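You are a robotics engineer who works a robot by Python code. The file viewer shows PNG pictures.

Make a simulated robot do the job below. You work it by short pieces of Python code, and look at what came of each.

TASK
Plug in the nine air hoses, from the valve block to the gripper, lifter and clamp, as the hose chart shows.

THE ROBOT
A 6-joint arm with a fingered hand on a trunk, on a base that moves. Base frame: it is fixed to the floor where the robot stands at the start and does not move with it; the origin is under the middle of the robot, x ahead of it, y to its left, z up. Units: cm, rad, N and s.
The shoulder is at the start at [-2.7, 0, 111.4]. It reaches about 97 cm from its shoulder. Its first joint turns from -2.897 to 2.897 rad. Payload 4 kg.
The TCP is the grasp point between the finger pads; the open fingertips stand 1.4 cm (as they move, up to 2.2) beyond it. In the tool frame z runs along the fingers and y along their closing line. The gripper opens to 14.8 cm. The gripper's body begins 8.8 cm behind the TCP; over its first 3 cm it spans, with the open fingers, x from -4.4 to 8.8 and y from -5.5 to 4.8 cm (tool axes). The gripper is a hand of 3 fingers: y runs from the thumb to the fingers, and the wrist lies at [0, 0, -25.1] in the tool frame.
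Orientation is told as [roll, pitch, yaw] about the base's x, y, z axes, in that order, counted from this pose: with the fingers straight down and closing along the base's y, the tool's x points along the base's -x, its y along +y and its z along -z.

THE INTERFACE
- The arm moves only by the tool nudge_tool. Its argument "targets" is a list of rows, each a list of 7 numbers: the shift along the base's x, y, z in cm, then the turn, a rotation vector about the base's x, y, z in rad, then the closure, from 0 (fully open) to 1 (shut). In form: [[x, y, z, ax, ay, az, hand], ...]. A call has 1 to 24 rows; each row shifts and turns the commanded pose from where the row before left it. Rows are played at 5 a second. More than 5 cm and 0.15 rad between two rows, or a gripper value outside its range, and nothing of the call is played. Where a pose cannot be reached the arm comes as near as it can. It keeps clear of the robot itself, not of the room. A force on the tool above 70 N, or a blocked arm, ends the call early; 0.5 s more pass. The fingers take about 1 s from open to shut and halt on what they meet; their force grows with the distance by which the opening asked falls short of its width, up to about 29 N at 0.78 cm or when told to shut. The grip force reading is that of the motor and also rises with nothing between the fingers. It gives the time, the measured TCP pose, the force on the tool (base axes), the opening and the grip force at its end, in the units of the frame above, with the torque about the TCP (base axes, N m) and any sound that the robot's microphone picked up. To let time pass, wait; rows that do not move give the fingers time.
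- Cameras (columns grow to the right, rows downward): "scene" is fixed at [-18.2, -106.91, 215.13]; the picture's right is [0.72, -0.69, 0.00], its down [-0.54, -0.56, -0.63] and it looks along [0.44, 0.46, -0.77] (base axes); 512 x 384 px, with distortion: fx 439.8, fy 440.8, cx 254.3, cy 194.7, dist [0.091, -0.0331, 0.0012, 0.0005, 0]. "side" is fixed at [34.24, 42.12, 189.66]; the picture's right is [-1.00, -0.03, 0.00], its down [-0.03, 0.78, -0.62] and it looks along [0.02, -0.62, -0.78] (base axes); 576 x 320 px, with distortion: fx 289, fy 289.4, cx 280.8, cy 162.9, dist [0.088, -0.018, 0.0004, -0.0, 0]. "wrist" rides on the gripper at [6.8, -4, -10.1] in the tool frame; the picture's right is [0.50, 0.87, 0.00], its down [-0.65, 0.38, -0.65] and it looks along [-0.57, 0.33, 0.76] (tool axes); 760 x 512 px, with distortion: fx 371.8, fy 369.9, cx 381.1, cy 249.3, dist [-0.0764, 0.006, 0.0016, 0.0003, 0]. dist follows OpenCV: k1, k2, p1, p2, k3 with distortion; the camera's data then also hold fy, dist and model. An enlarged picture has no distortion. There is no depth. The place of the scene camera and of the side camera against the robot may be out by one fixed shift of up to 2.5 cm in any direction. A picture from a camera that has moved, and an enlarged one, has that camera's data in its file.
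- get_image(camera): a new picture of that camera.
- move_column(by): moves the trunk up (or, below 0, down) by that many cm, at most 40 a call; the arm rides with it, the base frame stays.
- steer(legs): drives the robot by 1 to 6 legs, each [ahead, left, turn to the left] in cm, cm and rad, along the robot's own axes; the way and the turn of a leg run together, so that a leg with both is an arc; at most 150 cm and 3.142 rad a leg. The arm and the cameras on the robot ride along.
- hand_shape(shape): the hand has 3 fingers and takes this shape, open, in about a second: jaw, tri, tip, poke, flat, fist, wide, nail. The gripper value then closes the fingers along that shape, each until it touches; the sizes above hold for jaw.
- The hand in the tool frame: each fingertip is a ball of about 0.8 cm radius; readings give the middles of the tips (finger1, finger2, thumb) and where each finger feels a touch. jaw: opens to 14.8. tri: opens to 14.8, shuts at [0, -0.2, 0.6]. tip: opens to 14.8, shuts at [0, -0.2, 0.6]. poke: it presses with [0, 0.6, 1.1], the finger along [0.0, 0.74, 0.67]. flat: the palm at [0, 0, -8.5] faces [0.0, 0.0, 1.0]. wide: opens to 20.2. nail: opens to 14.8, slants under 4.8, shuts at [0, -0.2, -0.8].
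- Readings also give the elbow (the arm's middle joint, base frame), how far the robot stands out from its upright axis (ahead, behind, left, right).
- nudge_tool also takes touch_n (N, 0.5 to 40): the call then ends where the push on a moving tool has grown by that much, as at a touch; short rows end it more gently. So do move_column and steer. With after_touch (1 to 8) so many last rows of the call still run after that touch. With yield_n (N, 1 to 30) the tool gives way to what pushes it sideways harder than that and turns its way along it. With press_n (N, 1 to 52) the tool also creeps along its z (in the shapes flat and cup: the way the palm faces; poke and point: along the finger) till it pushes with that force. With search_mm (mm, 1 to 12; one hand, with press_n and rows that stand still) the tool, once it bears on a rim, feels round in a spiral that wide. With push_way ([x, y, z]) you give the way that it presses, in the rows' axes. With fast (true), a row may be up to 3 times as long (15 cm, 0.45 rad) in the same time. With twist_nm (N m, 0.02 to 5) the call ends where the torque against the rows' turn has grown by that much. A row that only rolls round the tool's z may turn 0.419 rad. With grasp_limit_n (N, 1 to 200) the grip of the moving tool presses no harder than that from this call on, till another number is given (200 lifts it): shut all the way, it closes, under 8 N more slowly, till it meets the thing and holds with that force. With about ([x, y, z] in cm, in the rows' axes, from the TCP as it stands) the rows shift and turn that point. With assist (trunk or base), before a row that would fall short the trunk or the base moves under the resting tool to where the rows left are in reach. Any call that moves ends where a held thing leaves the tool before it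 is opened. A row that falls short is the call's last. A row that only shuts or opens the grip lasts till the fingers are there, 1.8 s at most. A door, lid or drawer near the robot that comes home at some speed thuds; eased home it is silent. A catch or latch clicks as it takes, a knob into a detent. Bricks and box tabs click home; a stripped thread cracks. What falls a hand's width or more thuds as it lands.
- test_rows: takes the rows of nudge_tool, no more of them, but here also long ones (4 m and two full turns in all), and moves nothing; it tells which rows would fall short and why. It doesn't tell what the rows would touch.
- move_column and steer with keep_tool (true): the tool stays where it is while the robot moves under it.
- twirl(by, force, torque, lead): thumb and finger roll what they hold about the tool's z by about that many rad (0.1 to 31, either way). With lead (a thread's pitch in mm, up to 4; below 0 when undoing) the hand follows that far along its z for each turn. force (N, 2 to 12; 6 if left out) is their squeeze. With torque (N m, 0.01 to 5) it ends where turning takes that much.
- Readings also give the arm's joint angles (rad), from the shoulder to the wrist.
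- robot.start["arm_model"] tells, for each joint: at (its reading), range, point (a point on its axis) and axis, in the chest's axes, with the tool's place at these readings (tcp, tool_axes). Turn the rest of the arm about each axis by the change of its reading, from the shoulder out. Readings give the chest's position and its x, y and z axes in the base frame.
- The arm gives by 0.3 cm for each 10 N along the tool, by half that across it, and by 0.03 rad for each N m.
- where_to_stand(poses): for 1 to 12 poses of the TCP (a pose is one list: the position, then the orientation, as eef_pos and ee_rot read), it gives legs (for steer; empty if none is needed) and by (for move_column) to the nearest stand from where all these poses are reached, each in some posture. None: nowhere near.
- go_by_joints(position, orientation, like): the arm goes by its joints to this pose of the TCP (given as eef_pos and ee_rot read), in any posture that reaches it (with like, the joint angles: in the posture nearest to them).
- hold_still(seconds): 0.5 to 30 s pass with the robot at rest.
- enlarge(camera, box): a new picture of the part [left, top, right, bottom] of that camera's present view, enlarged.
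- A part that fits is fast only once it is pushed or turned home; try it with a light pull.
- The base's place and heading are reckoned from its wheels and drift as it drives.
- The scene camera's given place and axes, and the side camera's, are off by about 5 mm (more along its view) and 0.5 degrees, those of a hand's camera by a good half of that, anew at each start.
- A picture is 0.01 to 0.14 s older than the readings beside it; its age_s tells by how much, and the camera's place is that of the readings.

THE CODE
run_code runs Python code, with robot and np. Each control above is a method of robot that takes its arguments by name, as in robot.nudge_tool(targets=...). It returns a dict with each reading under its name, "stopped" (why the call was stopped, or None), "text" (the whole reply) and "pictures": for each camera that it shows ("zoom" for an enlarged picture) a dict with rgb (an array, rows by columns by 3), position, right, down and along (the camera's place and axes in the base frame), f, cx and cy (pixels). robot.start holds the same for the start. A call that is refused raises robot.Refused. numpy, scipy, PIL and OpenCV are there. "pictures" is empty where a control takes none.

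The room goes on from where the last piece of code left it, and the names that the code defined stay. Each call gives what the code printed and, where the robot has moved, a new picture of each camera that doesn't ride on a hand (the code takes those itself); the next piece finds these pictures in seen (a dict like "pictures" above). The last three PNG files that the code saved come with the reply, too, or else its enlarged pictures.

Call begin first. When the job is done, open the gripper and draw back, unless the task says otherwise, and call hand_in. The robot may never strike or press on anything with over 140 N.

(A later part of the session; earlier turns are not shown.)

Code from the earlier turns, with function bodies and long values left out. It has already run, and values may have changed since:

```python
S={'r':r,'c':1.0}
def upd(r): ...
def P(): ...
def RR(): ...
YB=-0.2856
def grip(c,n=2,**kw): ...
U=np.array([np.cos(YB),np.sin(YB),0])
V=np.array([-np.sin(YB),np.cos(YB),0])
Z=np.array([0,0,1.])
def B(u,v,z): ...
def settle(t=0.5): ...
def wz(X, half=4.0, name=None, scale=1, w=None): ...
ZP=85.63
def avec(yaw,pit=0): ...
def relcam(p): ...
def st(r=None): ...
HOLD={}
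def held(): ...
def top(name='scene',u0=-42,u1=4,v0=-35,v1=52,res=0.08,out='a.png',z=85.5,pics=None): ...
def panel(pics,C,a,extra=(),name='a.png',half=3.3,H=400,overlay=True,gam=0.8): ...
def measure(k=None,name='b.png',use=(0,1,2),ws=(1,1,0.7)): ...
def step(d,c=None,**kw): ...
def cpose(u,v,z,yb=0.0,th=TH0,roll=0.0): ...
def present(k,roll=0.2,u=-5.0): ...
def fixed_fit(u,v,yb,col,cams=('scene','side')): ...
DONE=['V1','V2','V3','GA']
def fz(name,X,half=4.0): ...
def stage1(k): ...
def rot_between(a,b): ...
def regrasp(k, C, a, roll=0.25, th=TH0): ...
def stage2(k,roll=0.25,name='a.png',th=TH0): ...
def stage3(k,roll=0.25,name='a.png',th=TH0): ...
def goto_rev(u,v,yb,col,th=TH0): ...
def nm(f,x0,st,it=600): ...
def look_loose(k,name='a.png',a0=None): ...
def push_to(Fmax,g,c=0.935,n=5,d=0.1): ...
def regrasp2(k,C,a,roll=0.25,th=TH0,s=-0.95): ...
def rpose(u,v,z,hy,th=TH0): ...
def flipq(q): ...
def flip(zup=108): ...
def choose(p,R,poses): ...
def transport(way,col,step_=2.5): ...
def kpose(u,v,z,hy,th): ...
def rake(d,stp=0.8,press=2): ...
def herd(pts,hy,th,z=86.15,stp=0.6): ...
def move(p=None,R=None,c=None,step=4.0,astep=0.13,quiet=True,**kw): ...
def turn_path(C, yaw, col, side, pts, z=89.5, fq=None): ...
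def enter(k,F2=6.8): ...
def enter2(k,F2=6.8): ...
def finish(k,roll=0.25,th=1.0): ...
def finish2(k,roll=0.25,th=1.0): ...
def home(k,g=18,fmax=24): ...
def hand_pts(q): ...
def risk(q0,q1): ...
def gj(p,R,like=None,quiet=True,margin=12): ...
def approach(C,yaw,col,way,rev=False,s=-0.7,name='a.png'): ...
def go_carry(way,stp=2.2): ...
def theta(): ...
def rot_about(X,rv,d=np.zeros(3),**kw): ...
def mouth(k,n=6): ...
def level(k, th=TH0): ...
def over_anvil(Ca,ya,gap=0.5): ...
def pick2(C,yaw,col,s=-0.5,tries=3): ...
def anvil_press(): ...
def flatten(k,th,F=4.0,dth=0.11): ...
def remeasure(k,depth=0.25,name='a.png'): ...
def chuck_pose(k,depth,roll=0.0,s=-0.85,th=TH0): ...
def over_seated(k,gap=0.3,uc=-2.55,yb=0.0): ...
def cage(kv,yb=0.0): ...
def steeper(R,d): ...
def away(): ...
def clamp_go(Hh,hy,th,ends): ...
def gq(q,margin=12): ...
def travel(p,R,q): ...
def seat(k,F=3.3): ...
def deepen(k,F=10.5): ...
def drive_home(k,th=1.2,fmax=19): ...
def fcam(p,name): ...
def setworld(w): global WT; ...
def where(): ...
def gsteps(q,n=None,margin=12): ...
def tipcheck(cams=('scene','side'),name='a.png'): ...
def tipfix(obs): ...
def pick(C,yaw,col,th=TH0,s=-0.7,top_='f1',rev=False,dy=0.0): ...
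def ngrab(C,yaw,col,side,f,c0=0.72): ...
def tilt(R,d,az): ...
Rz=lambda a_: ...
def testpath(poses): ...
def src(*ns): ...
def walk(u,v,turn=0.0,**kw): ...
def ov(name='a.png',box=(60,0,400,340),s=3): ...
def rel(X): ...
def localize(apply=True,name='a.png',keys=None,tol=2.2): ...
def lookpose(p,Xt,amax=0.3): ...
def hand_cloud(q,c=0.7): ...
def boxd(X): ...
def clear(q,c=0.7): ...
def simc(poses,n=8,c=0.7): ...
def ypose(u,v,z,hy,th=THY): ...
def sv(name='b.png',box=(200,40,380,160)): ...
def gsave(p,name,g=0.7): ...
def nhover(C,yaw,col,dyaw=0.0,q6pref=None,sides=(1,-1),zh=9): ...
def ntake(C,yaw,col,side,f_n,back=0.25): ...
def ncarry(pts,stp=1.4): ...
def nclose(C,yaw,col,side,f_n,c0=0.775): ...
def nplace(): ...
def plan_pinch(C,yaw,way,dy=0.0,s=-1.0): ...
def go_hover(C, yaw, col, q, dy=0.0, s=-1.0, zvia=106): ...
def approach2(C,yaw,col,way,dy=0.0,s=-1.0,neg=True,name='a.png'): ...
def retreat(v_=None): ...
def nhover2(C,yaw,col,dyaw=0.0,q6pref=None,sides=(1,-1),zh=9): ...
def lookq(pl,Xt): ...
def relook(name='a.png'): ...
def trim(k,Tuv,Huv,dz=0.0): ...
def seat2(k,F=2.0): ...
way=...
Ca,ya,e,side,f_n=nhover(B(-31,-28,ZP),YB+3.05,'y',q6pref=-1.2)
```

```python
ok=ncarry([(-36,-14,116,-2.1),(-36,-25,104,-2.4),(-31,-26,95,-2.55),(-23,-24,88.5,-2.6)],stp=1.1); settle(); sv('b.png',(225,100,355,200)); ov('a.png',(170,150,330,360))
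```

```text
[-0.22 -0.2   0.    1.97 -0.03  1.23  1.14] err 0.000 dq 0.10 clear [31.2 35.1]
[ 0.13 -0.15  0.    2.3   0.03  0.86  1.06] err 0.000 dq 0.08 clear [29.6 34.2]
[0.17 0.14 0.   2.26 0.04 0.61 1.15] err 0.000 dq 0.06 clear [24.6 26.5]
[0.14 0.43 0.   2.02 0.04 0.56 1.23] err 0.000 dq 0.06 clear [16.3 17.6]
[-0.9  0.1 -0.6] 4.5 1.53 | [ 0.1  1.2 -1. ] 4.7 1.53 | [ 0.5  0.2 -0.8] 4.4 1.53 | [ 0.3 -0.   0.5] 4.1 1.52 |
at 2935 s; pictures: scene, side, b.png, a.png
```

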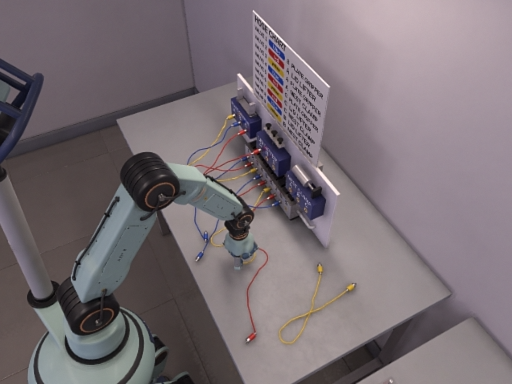

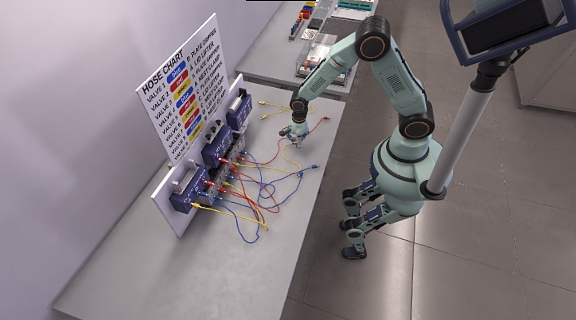

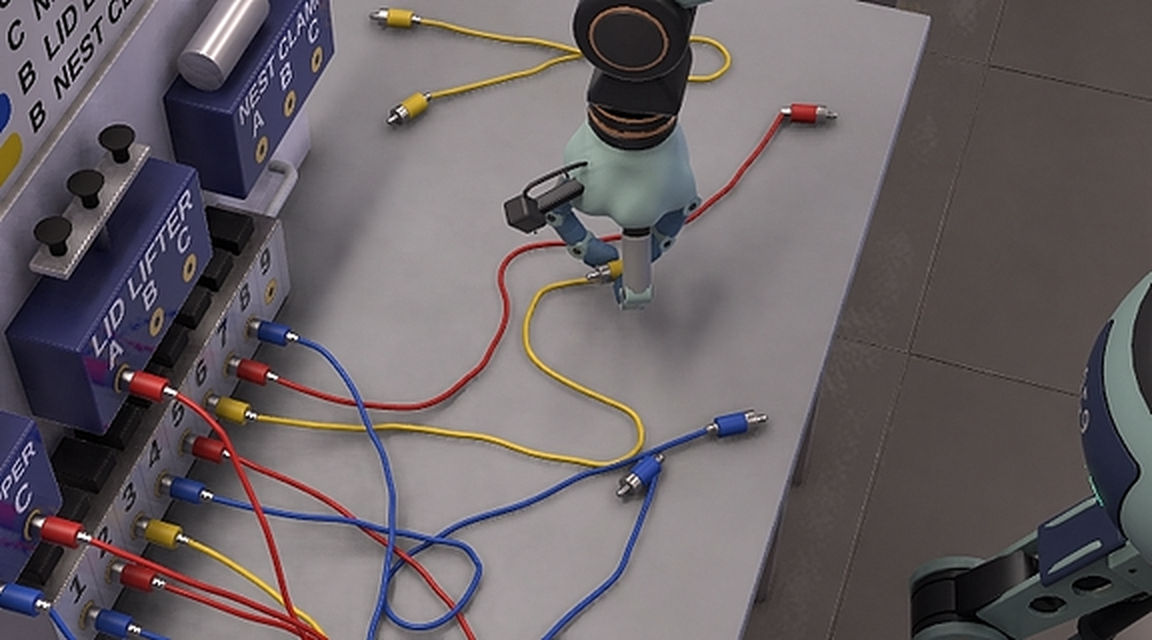

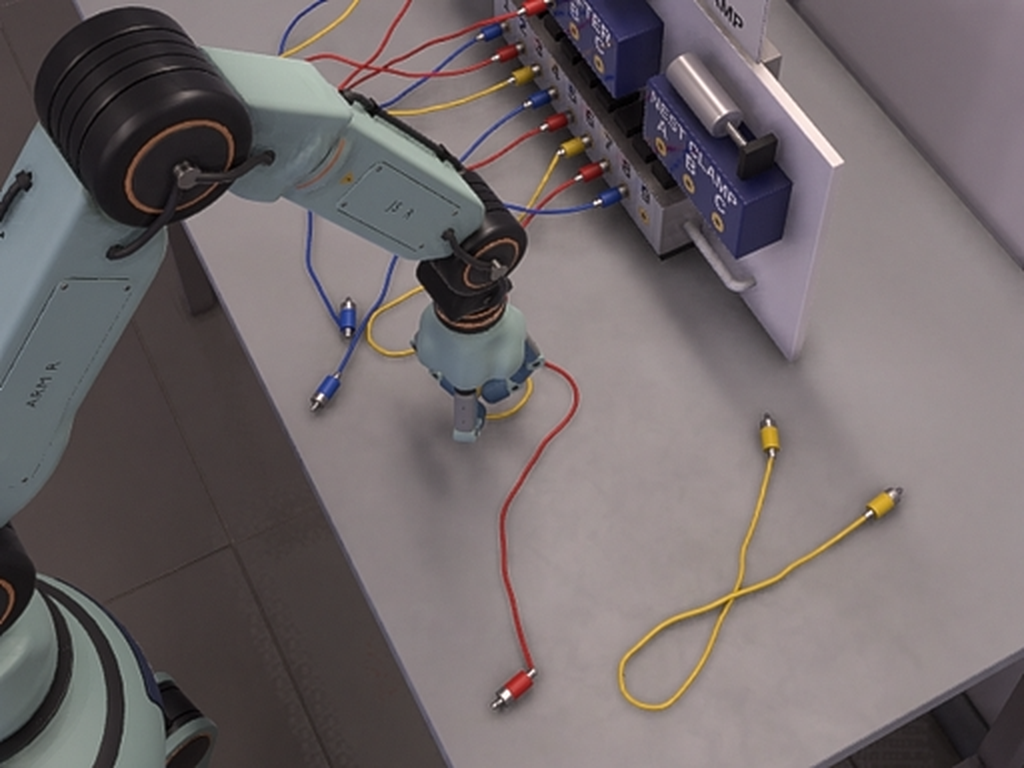

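```python
ok=ncarry([(-27,-27,88.5,-1.6),(-31,-27,88,-0.9),(-32,-24,87.5,-1.2),(-30,-20,87.5,-1.5)],stp=1.0); settle(); sv('b.png',(225,100,355,200))
C_,a_=held(); print(np.arctan2(a_@V,a_@U)); panel([fz('scene',C_,10),relcam(wz(C_,8))],C_,a_,name='a.png',half=8,H=550,overlay=False)
```

```text
[0.2  0.37 0.   2.14 0.06 0.5  0.16] err 0.000 dq 0.22 clear [18.5 18.5]
[ 0.17  0.32  0.    2.26  0.06  0.42 -0.52] err 0.000 dq 0.14 clear [21.7 21.6]
[ 0.09  0.32  0.    2.28  0.03  0.39 -0.12] err 0.000 dq 0.08 clear [25.  24.8]
[0.01 0.36 0.   2.2  0.   0.44 0.3 ] err 0.000 dq 0.08 clear [23.9 23.7]
[ 1.5 -0.   0.1] 4.0 1.52 | [ 0.4 -0.5  0.2] 4.7 1.52 | [ 0.   0.  -0.2] 4.1 1.52 | [ 0.6  0.6 -0.7] 4.5 1.52 | 
1.5311895293727755
at 2943 s; pictures: scene, side, b.png, a.png
```

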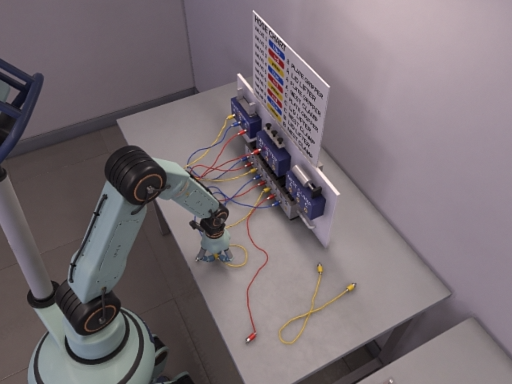

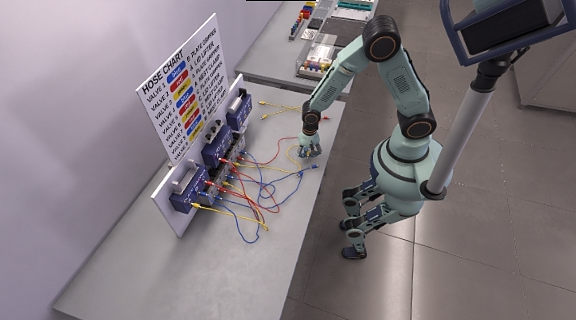

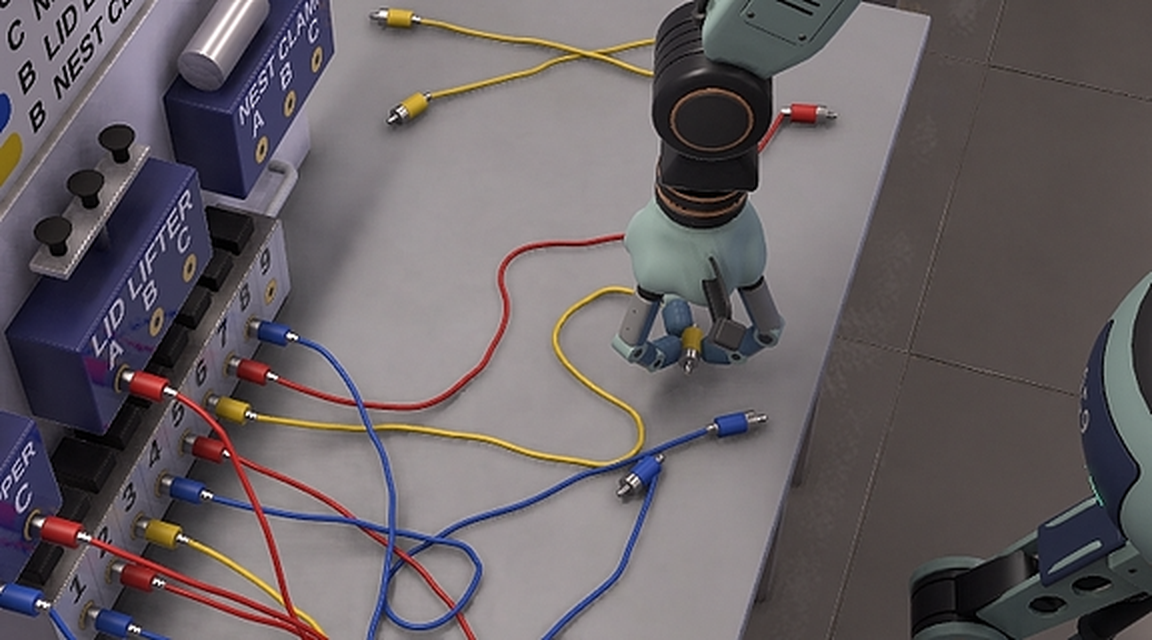

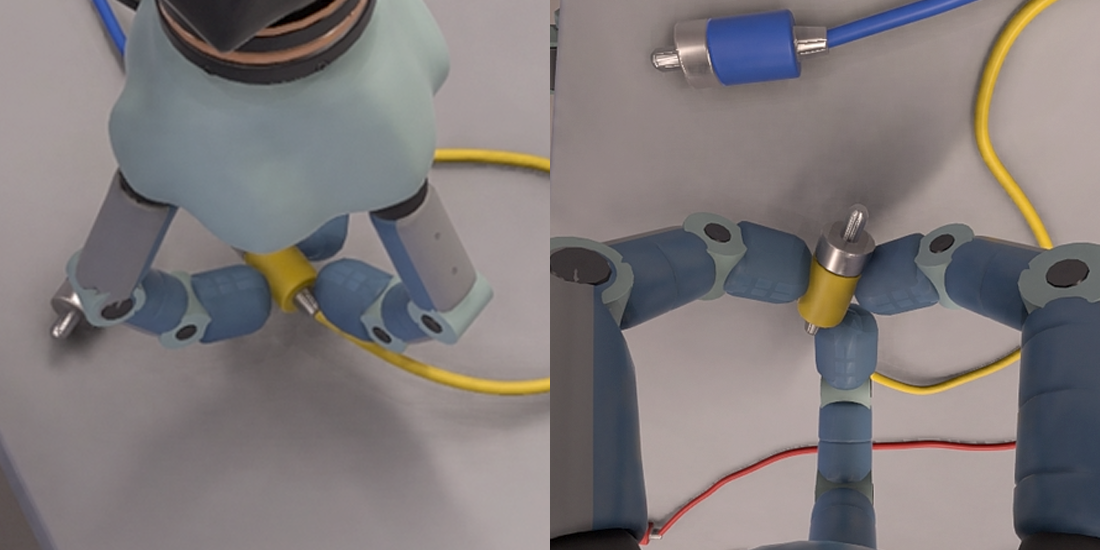

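```python
Cy2,yy2=nplace(); move(P()+Z*10+U*3,step=3); settle()
upd(robot.hand_shape(shape='tip')); S['c']=0.0; grip(0.6,1)
move(B(-22,-45,112),step=4); settle(); top('side',-40,8,-60,10,0.07,'b.png')
Cn,yn=fixed_fit(3.8,-49,0.15,'y',cams=('side',))
wayN=[(-2,-47,90,0.6,0),(-9,-38,92,1.0,0),(-11,-24,92,0.8,0),(-6,-12,92.5,0.3,0),(-3,-10.8,91,0.15,0),(-2,-14.4,89.1,0,0.22)]
Cn,yn=approach2(Cn,yn,'y',wayN)
simc([cpose(*a_[:4],roll=a_[4]) for a_ in wayN],c=0.9)
```

```text
down -0.10000000000000853
fixed fit [  3.913 -49.149  85.63 ] yaw_b 0.19 err 0.07
[ 0.678  0.891  0.     1.576  2.082  0.631 -1.427] [ 0.085  0.64   0.     1.939  2.862  0.53  -1.562] err 0.204 sc 1.02 min|q5| 0.43
[ 0.678  0.891  0.     1.575 -1.06  -0.63   1.716] [-0.016  0.652  0.     1.964  0.192 -0.599  1.225] err 0.000 sc 0.65 min|q5| 0.54
plug uvz [  4.123 -49.16   85.63 ] yaw_b 0.16 err 0.090
[ 0.714  0.754  0.     1.705 -1.11  -0.642  1.745]
[ 0.8   0.82  0.    1.58 -1.59 -0.92  1.85] err 0.000 dq 0.07 clear [14.9 27. ]
[ 0.76  0.74  0.    1.69 -1.83 -1.12  1.75] err 0.000 dq 0.03 clear [12.7 28.5]
[ 0.47  0.55  0.    2.09 -1.28 -0.86  1.51] err 0.000 dq 0.08 clear [10.2 22.5]
[-0.02  0.52  0.    2.09 -0.02 -0.57  1.05] err 0.000 dq 0.19 clear [ 5.2 21. ]
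[-0.1   0.61  0.    1.96  0.36 -0.54  0.85] err 0.000 dq 0.05 clear [ 2.2 18.8]
[-0.02  0.65  0.    1.96  0.19 -0.6   1.22] err 0.000 dq 0.05 clear [ 1.1 18. ]
at 2967 s; pictures: scene, side, b.png, a.png
```

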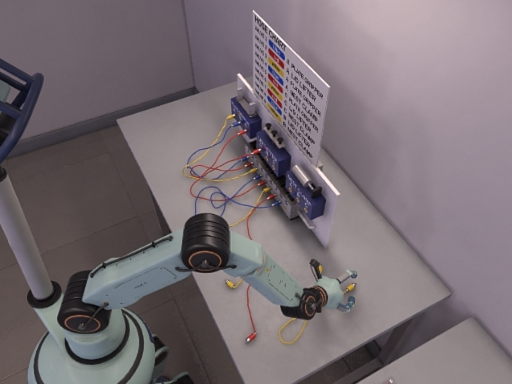

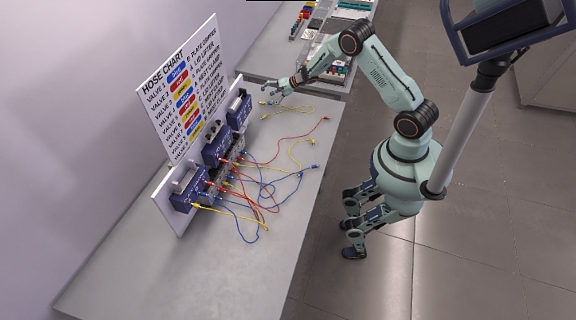

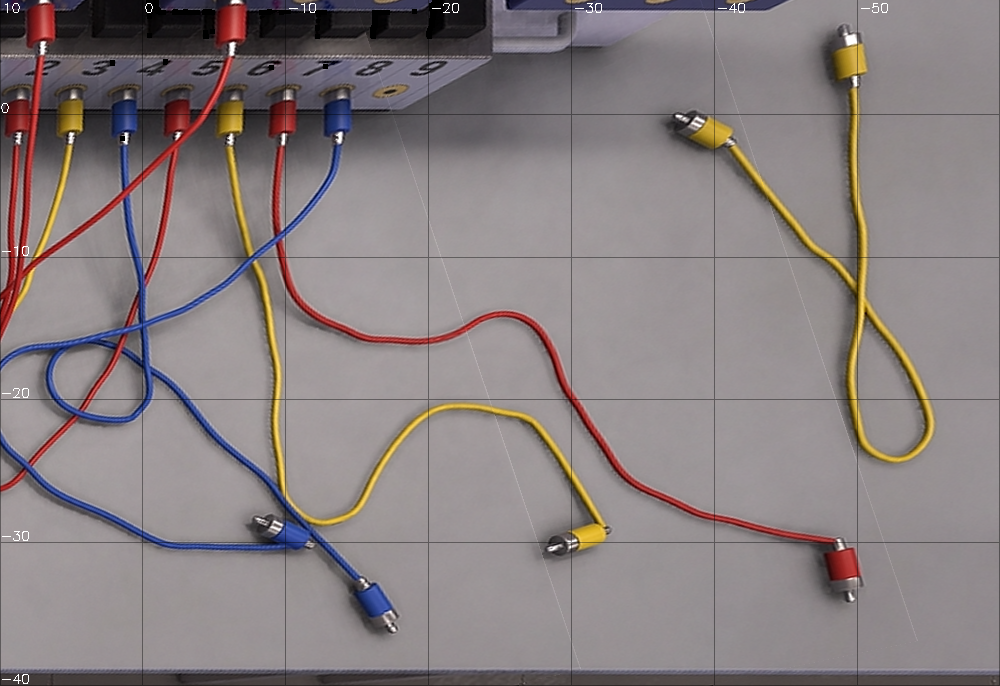

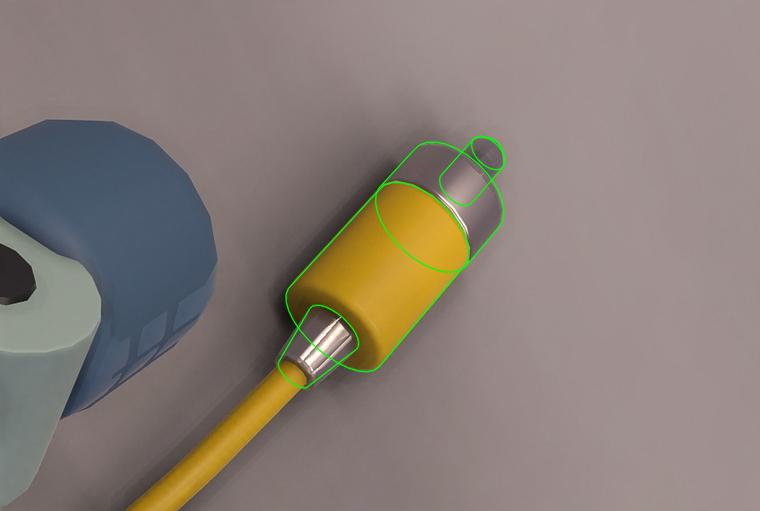

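```python
ok=pick2(Cn,yn,'y',s=-1.0); print(ok)
if ok: ok=go_carry([(1,-46,90,0.45,0),(-6,-38,92,0.8,0),(-9,-26,92.5,0.8,0),(-8,-16,92.5,0.5,0),(-6,-11.5,92.5,0.25,0)],stp=1.5)
if ok:
    ok=cage('V8',0.15); print(ok)
```

```text
plug uvz [  4.25  -49.251  85.63 ] yaw_b 0.18 err 0.098
touch at tips z [88.418 85.819 85.764] [None, None, [-0.47, -2.31, 1.5]]
pos=[49.41, -80.34, 86.73] F=[0.35, 0.77, 4.97] w=1.86 gf=4.6 tips=[[0.92, 0.53, 0.33], [-1.31, 0.89, 0.5], [0.02, -1.48, 0.48]] touch=[None, [-0.99, 0.36, 0.63], [-0.39, -1.32, 0.96]]
[87.41  85.877 85.864]
pos=[49.41, -80.17, 88.45] F=[0.07, 0.09, -0.41] w=1.8 gf=3.1 tips=[[1.09, 0.63, 0.42], [-1.4, 0.68, 0.45], [0.02, -1.75, 0.53]] touch=[None, [-1.16, 0.1, 0.59], [-0.42, -1.1, 0.51]]
slope 8
True
[ 0.3 -0.1 -1.1] 3.0 5 | [ 0.2 -0.2 -0.6] 3.0 2 | [ 0.2 -1.2 -0.5] 2.8 6 | [ 0.6 -0.   0.7] 3.3 7 | [-1.2 -0.   0.1] 3.2 6 | 
hand [-0.174 -0.22   1.342] [0.546 0.254 0.798] yaw_b 0.200 pitch 0.036 err [0.024, 0.029, 0.042] tip-port None
off [ 0.32 -0.04 -0.21] dyaw -0.05 slope -4
 d [-0.096  0.233 -0.71 ] F [-1.   0.   2.4] gf 3.2 w 1.55 -TT  
[90.428 90.261] 7
 d [-0.087  0.163 -0.91 ] F [-1.7  0.3  3.9] gf 1.6 w 1.57 TTT  
   side tips z [90.16 90.  ] slope -5
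 d [-0.054  0.193 -0.94 ] F [-0.9  1.1  4.4] gf 1.3 w 1.63 TTT  
   side tips z [90.16 89.97] slope 1
 d [ 0.084  0.221 -1.07 ] F [-1.6  0.6  4.1] gf 1.7 w 1.64 TTT  
   side tips z [90.03 89.84] slope -4
 d [ 0.072  0.114 -1.26 ] F [-1.7  0.2  5.1] gf 1.6 w 1.67 TTT  
   side tips z [89.84 89.65] slope -11
 d [-0.05   0.329 -1.26 ] F [-2.4  0.6  5.9] gf 1.8 w 1.7 TTT  
   side tips z [89.67 89.7 ] slope -17
 d [ 0.147  0.29  -1.06 ] F [0.4 0.  2.4] gf 7.6 w 1.59 TTT  
-22
pos=[49.1, -40.25, 94.76] F=[0.07, 0.05, 0.05] w=1.55 gf=5.7 tips=[[1.23, 0.65, 0.59], [-1.15, 0.69, 0.48], [0.03, -1.55, 0.6]] touch=[[0.73, 0.36, 0.84], [-0.87, 0.23, 0.37], [-0.14, -0.84, 0.4]]
-15
hand [ 0.161 -0.043  1.083] [0.513 0.219 0.83 ] yaw_b 0.161 pitch -0.022 err [0.025, 0.025, 0.051] tip-port None
True
at 3004 s; pictures: scene, side, a.png, b.png, c.png
```

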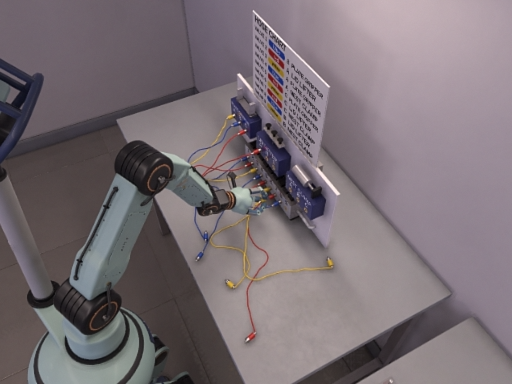

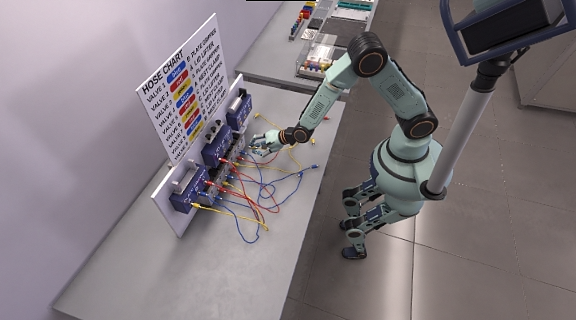

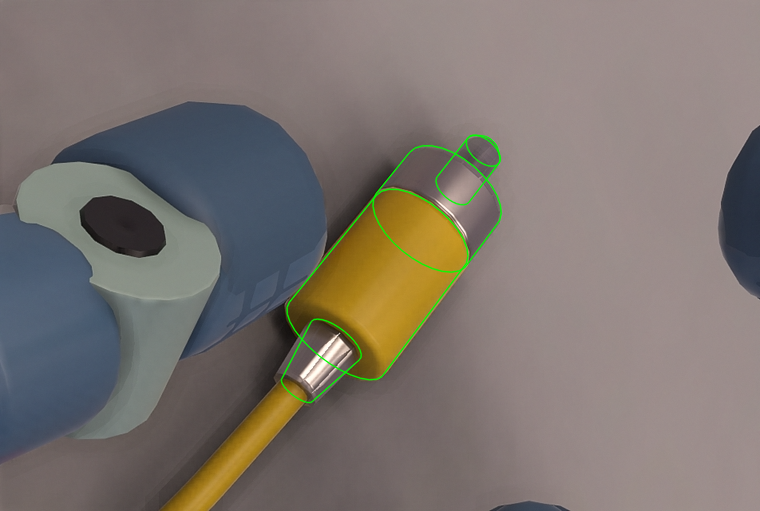

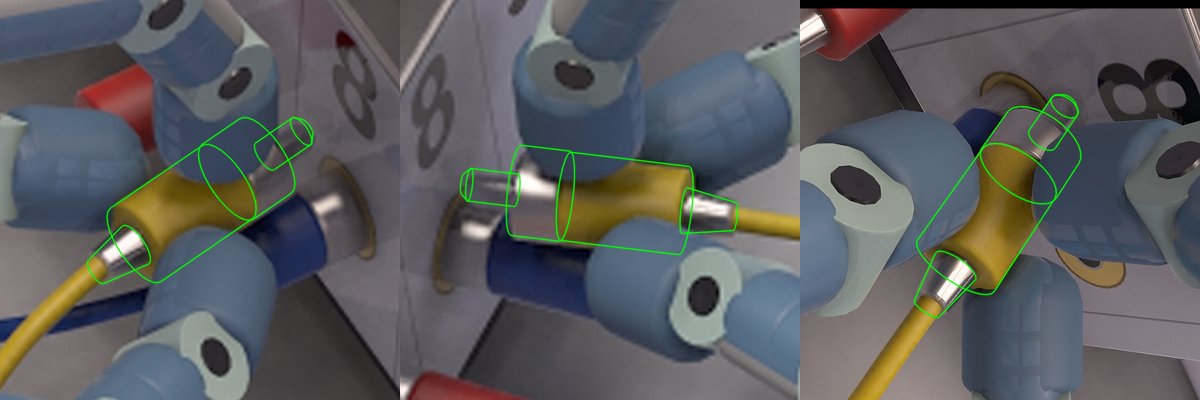

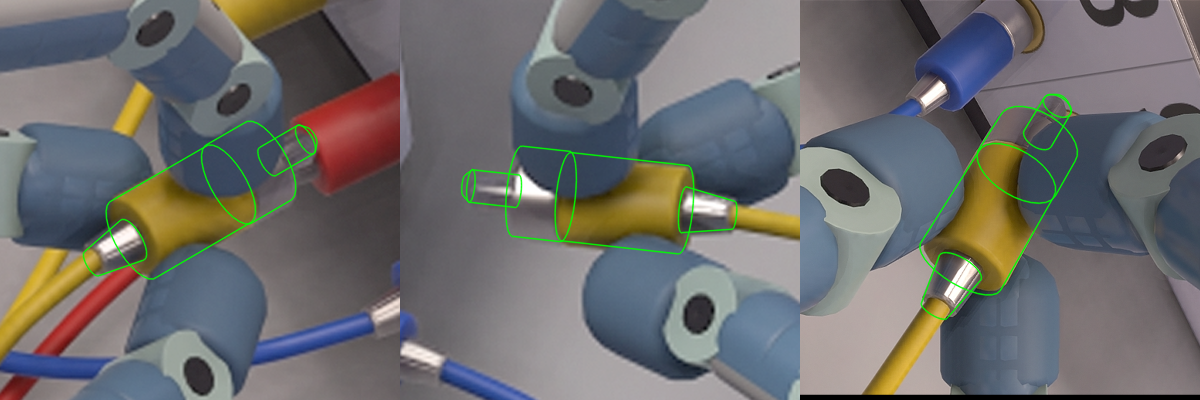

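```python
ok=go_carry([(-7,-14.4,92.5,0,0.15)],stp=1.2)
if ok: present('V9',roll=0.22,u=-5.5)
```

```text
[-1.1 -0.2 -0.4] 5.6 -17 | 
hand [ 0.092 -0.071  1.077] [0.462 0.194 0.865] yaw_b 0.084 pitch -0.071 err [0.059, 0.033, 0.093] tip-port [-3.401  0.35  -0.195]
pos=[52.09, -44.68, 89.89] F=[-0.02, 0.06, -0.13] w=1.51 gf=5.7 tips=[[1.23, 0.65, 0.59], [-1.15, 0.69, 0.48], [0.03, -1.55, 0.6]] touch=[[0.75, 0.33, 0.96], [-0.8, 0.31, 0.42], [-0.14, -0.89, 0.46]]
[-0.068  0.681  0.     2.005  0.349 -0.752  1.171]
hand [ 0.049 -0.032  1.087] [0.475 0.198 0.857] yaw_b -0.001 pitch 0.015 err [0.066, 0.03, 0.12] tip-port [-0.592 -0.026  0.281]
at 3009 s; pictures: scene, side, b.png, a.png
```

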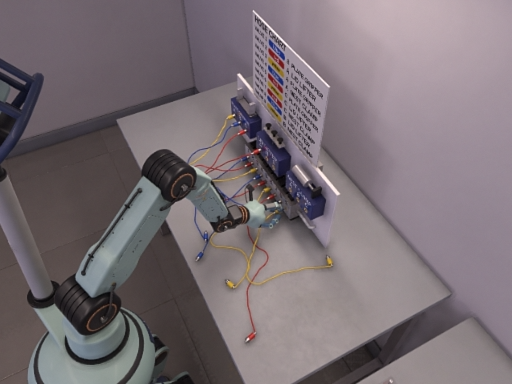

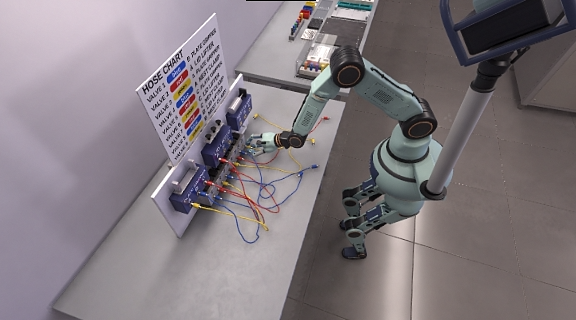

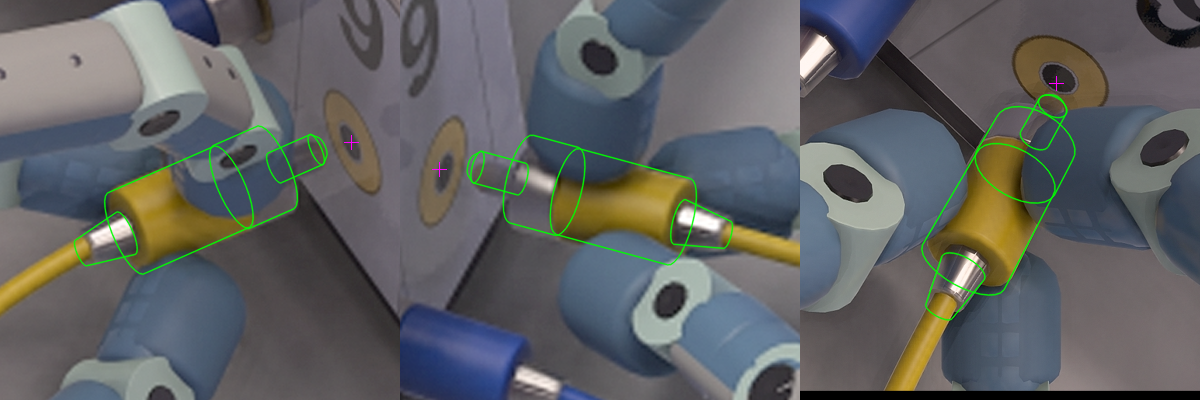

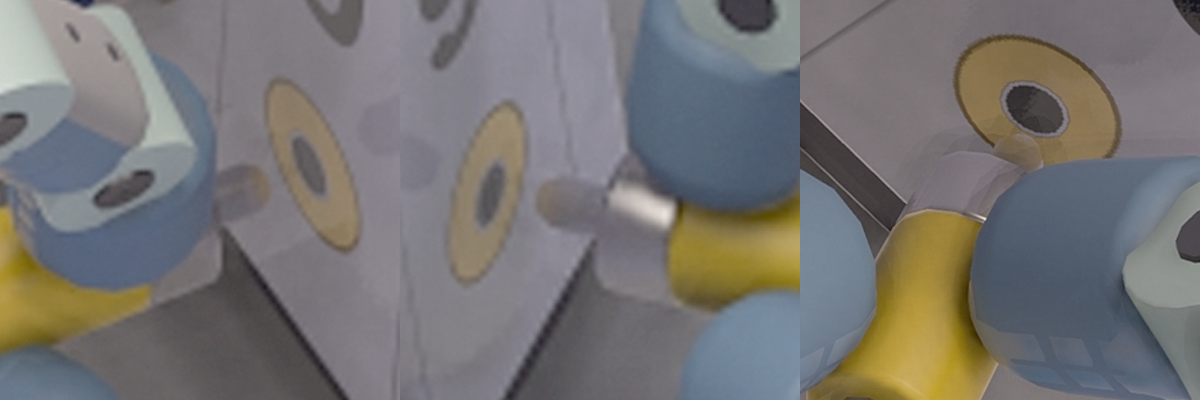

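```python
d=trim('V9',[(270,183),(537,198)],[(311,165),(488,194)]); step(U*(-d[0]-0.3)); seat2('V9')
```

```text
tip-hole [-0.514 -0.052  0.073]
 d [ 0.648 -0.016  0.13 ] F [-2.7 -0.  -0.3] gf 8.2 w 1.51 TTT
at 3017 s; pictures: scene, side, b.png, a.png
```

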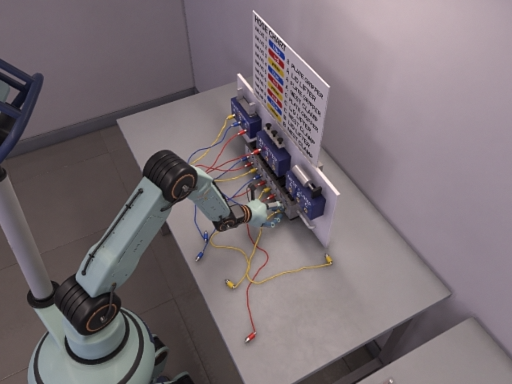

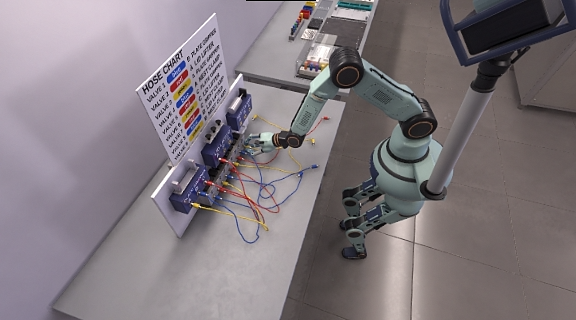

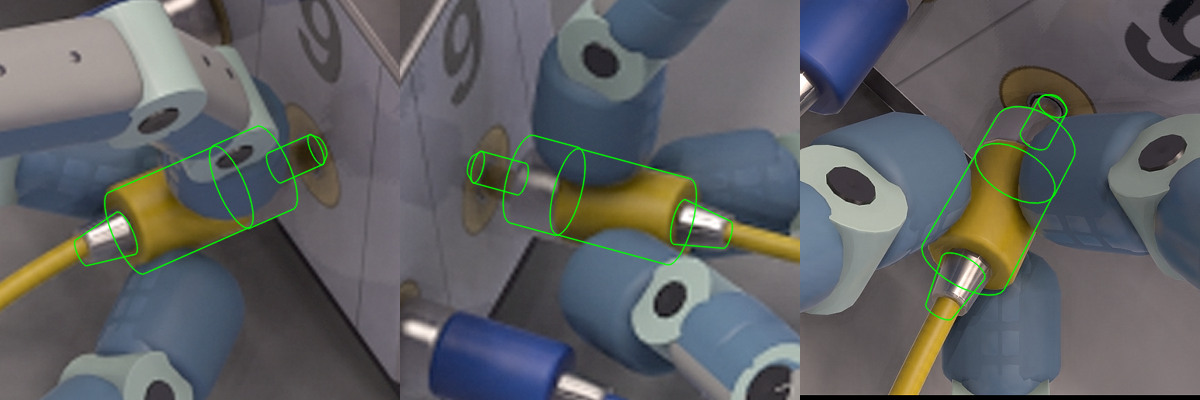

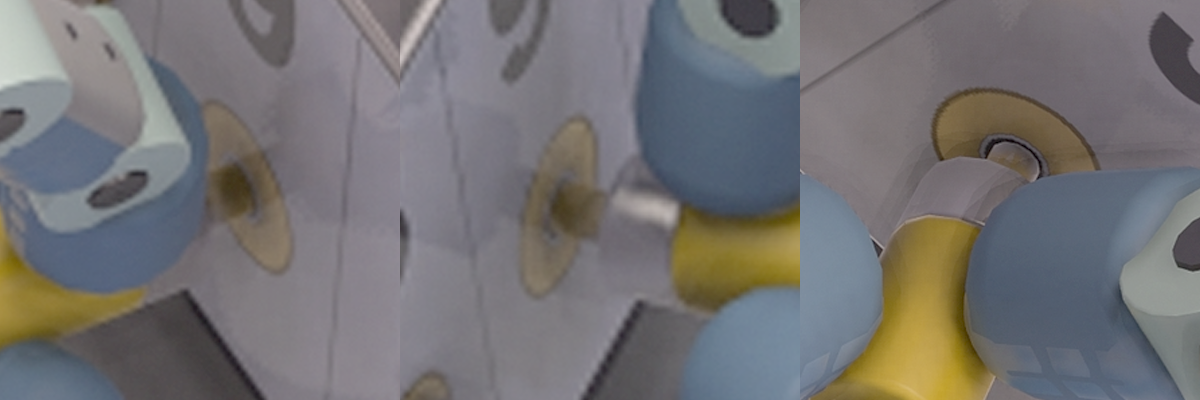

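```python
ok=drive_home('V9',th=1.15,fmax=17); print(ok, DONE)
if ok: retreat(-48); settle(); top('side',-42,8,-60,30,0.075,'a.png')
```

```text
th 1.15 -17 d [0.653 0.006 0.1  ] F [-2.2 -0.4 -0.8] gf 8.3 w 1.6 TTT  
 d [ 0.683 -0.027  0.11 ] F [-2.   0.4 -0.8] gf 12.3 w 1.61 TTT  
 d [0.869 0.087 0.17 ] F [-3.8 -0.5 -0.5] gf 15.9 w 1.6 TTT  
 d [ 0.849  0.009 -0.02 ] F [-5.  -0.4  0.2] gf 15.9 w 1.61 TTT  
 d [0.941 0.087 0.16 ] F [-7.8 -0.2 -0. ] gf 16.2 w 1.64 TTT  
 d [0.995 0.081 0.19 ] F [-9.7  0.2 -0.1] gf 15.9 w 1.62 TTT  
 d [0.982 0.015 0.2  ] F [-11.5   0.6  -0.7] gf 16.3 w 1.61 TTT  
 d [1.174 0.111 0.15 ] F [-14.2   0.4  -0.6] gf 16.4 w 1.72 TTT  
 d [ 1.424 -0.079  0.06 ] F [-11.4  -0.6  -0.6] gf 15.7 w 1.76 TTT  snap
pull test d [1.364 0.06  0.07 ] F [ 3.6 -0.4 -3.3] gf 16.4 w 1.61 TTT  
 d [-0.005  0.019  0.53 ] F [ 0.7  0.8 -0.5] gf 0.0 w 2.55   
 d [-2.343 -0.012  4.6  ] F [ 0.2  0.3 -0.3] gf 0.1 w 3.15   
True ['V1', 'V2', 'V3', 'V4', 'V5', 'V6', 'LA', 'GA', 'GB', 'GC', 'V7', 'V8', 'V9']
at 3038 s; pictures: scene, side, c.png, a.png
```

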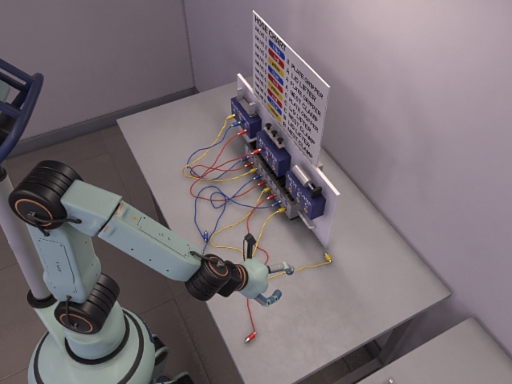

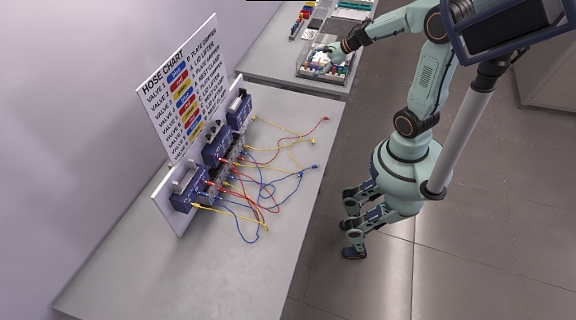

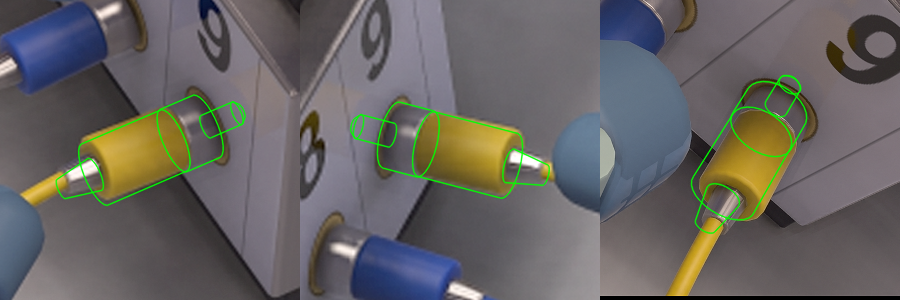

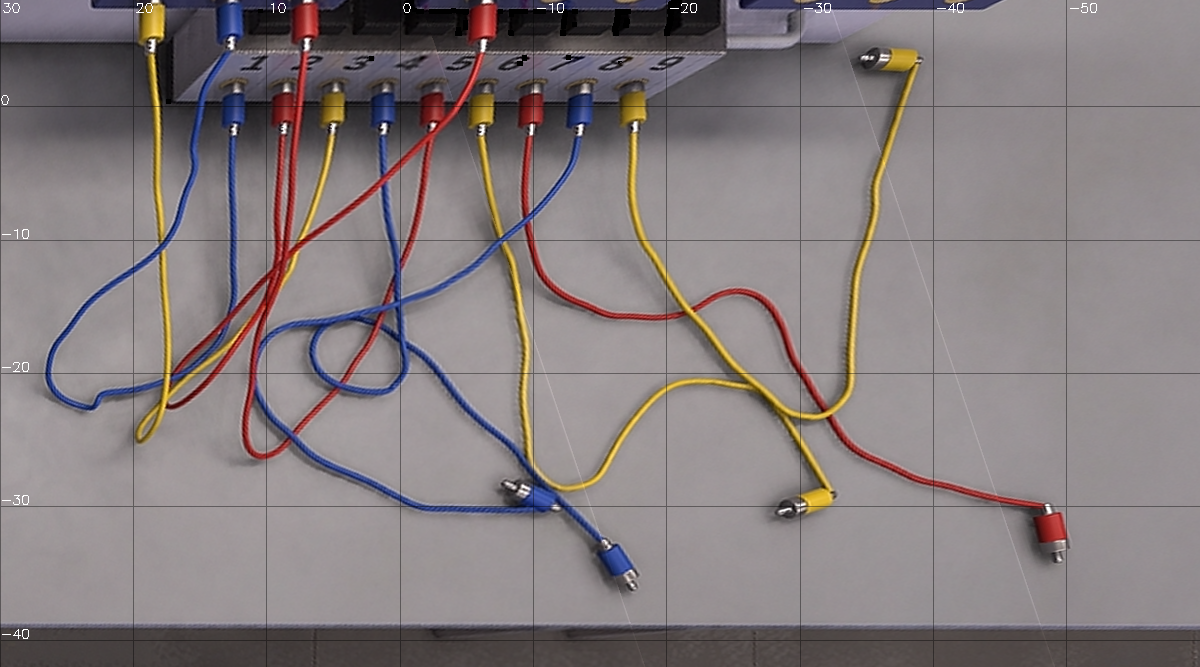

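```python
Cn,yn=fixed_fit(-30,-30.5,1.9,'y',cams=('side',))
wayN=[(-28,-26,90,1.5,0),(-20,-20,92,0.9,0),(-6,-11.5,92.5,0.2,0),(-3,-10.8,91,0.15,0),(-10,-5,101,0,0.2),(-2,-4.8,101.5,0,0.22)]
Cn,yn=approach2(Cn,yn,'y',wayN,dy=-0.05)
simc([cpose(*a_[:4],roll=a_[4]) for a_ in wayN],c=0.9)
panel([fz('side',Cn,8),relcam(wz(Cn,6))],Cn,avec(yn),name='b.png',half=6,H=500,overlay=False)
```

```text
fixed fit [-29.822 -30.163  85.63 ] yaw_b 1.90 err 0.10
[ 0.685  0.785  0.     1.861  0.783  1.287 -1.849] [-0.083  0.425  0.     1.809  2.862  0.14  -1.447] err 0.289 sc 1.02 min|q5| 0.14
[ 0.684  0.785  0.     1.861 -2.358 -1.287  1.293] [-0.211  0.448  0.     1.843  0.867 -0.374  0.641] err 0.000 sc 0.84 min|q5| 0.37
plug uvz [-29.567 -30.075  85.63 ] yaw_b 1.89 err 0.042
[ 0.737  0.709  0.     1.819 -2.416 -1.384  1.36 ]
[ 0.67  0.6   0.    2.12 -2.03 -1.16  1.34] err 0.000 dq 0.06 clear [23.9 28.3]
[ 0.44  0.45  0.    2.35 -1.23 -0.93  1.32] err 0.000 dq 0.12 clear [19.4 28.8]
[-0.09  0.52  0.    2.08  0.24 -0.57  0.92] err 0.000 dq 0.23 clear [ 5.2 21.6]
[-0.1   0.6   0.    1.96  0.36 -0.54  0.85] err 0.000 dq 0.02 clear [ 2.2 18.8]
[-0.3   0.33  0.    2.09  0.83 -0.51  0.74] err 0.000 dq 0.07 clear [ 3.  19.7]
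[-0.21  0.45  0.    1.84  0.87 -0.37  0.64] err 0.000 dq 0.03 clear [ 1.1 18.5]
at 3045 s; pictures: scene, side, a.png, b.png
```

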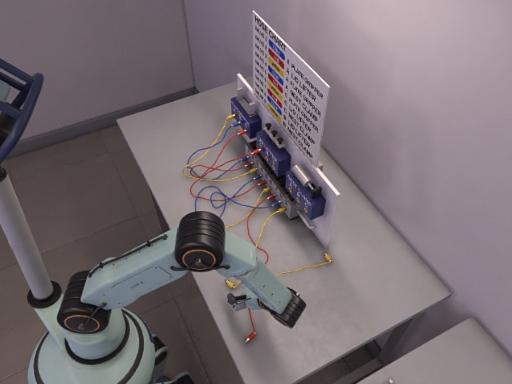

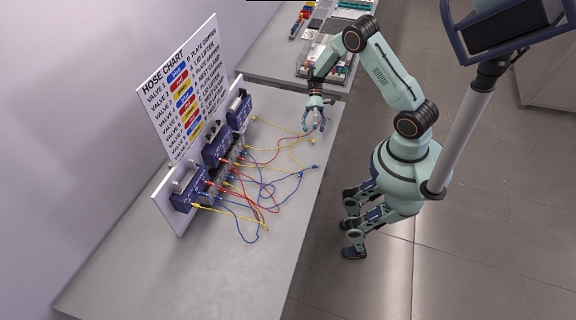

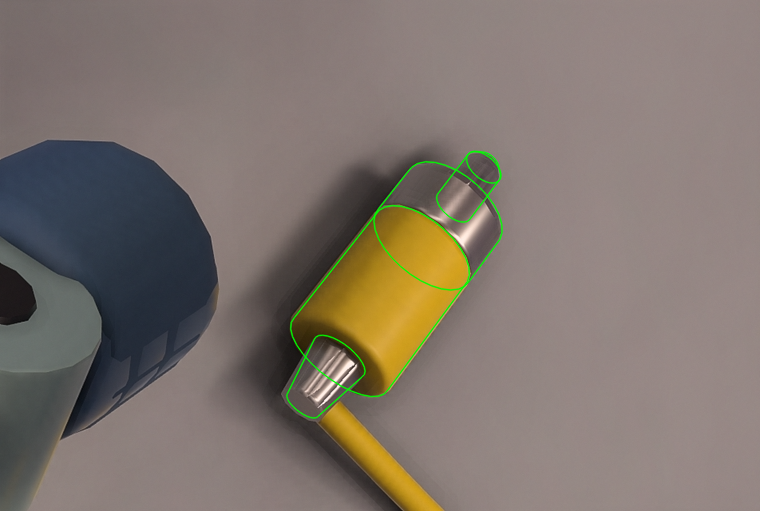

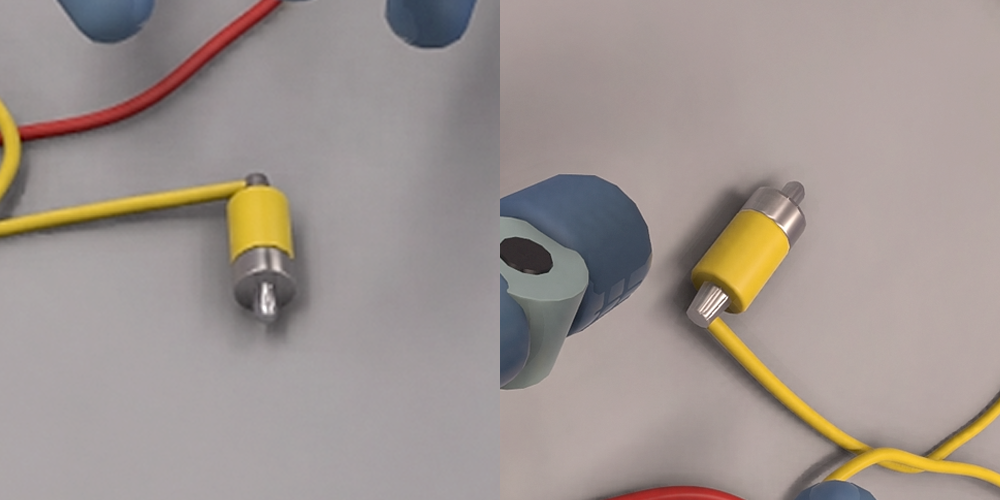

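```python
ok=pick2(Cn,yn,'y',s=-0.85); print(ok)
if ok: measure(None,'b.png')
```

```text
plug uvz [-29.654 -30.017  85.63 ] yaw_b 1.90 err 0.041
touch at tips z [88.593 85.962 85.871] [None, None, [-0.47, -2.35, 1.46]]
pos=[23.01, -53.44, 86.73] F=[-1.25, -0.74, 4.4] w=1.71 gf=4.0 tips=[[0.82, 0.52, 0.33], [-1.1, 0.94, 0.47], [-0.03, -1.48, 0.46]] touch=[None, [-0.88, 0.46, 0.7], [-0.41, -1.32, 0.94]]
[87.334 86.067 85.837]
pos=[23.0, -53.48, 88.64] F=[-0.22, -0.39, -0.49] w=1.63 gf=3.0 tips=[[1.08, 0.64, 0.43], [-1.1, 0.94, 0.47], [-0.05, -1.54, 0.49]] touch=[None, [-0.88, 0.43, 0.7], [-0.37, -1.1, 0.46]]
slope 11
True
hand [-0.615 -0.11   1.232] [0.48  0.401 0.78 ] yaw_b 1.791 pitch 0.055 err [0.118, 0.031, 0.076] tip-port None
at 3057 s; pictures: scene, side, a.png, b.png
```

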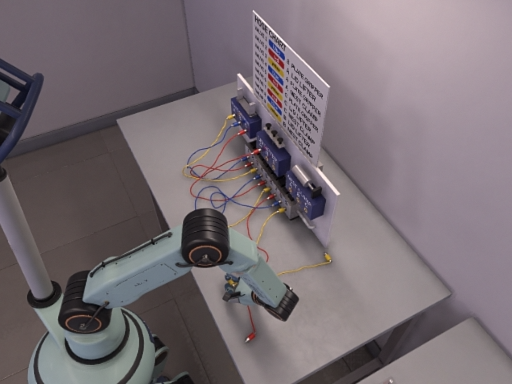

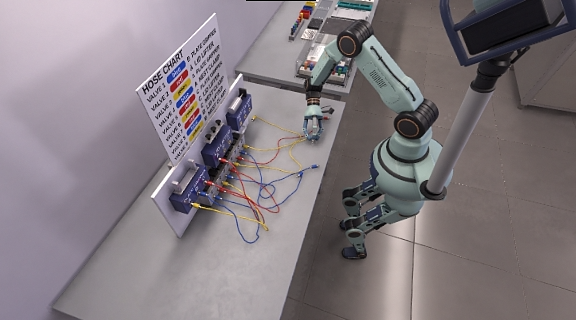

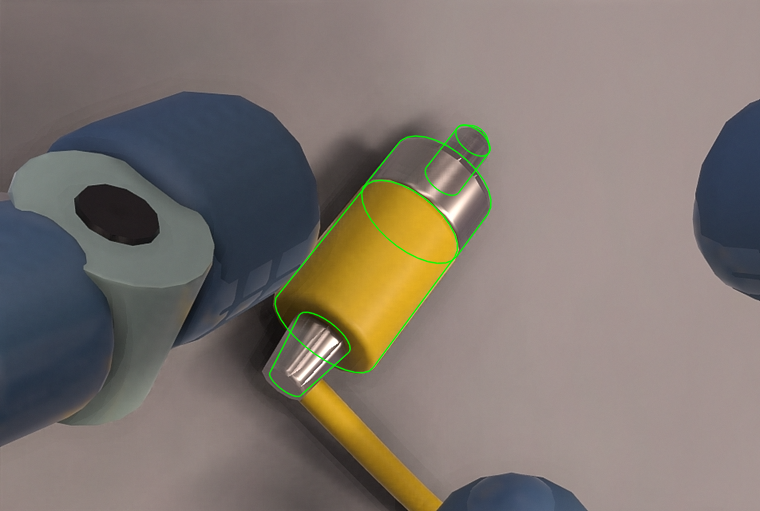

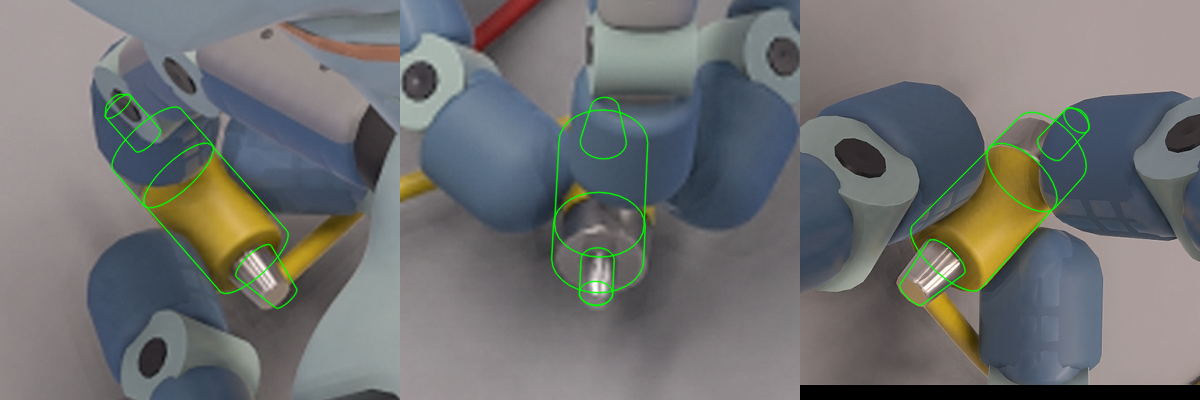

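```python
ok=go_carry([(-31,-24,89,1.85,0),(-29,-16,91,1.5,0),(-20,-11,92.5,0.9,0),(-11,-11,93,0.45,0)],stp=1.3); settle(); st()
sv('a.png',(225,110,345,200)); measure(None,'b.png')
```

```text
[-0.1 -0.3 -0.3] 3.6 18 | [ 0.1 -0.2 -0.1] 2.7 14 | [ 0.1 -0.1  0. ] 2.9 16 | [0.9 1.1 0.9] 3.0 17 | 
pos=[45.31, -39.31, 94.39] F=[0.1, 0.17, 0.06] w=1.63 gf=2.7 tips=[[1.08, 0.64, 0.43], [-1.1, 0.94, 0.47], [-0.04, -1.5, 0.55]] touch=[None, [-0.92, 0.35, 0.73], [-0.47, -0.93, 0.59]]
hand [-0.497 -0.255  0.909] [0.412 0.379 0.828] yaw_b 0.325 pitch -0.025 err [0.074, 0.04, 0.058] tip-port None
at 3065 s; pictures: scene, side, a.png, b.png
```

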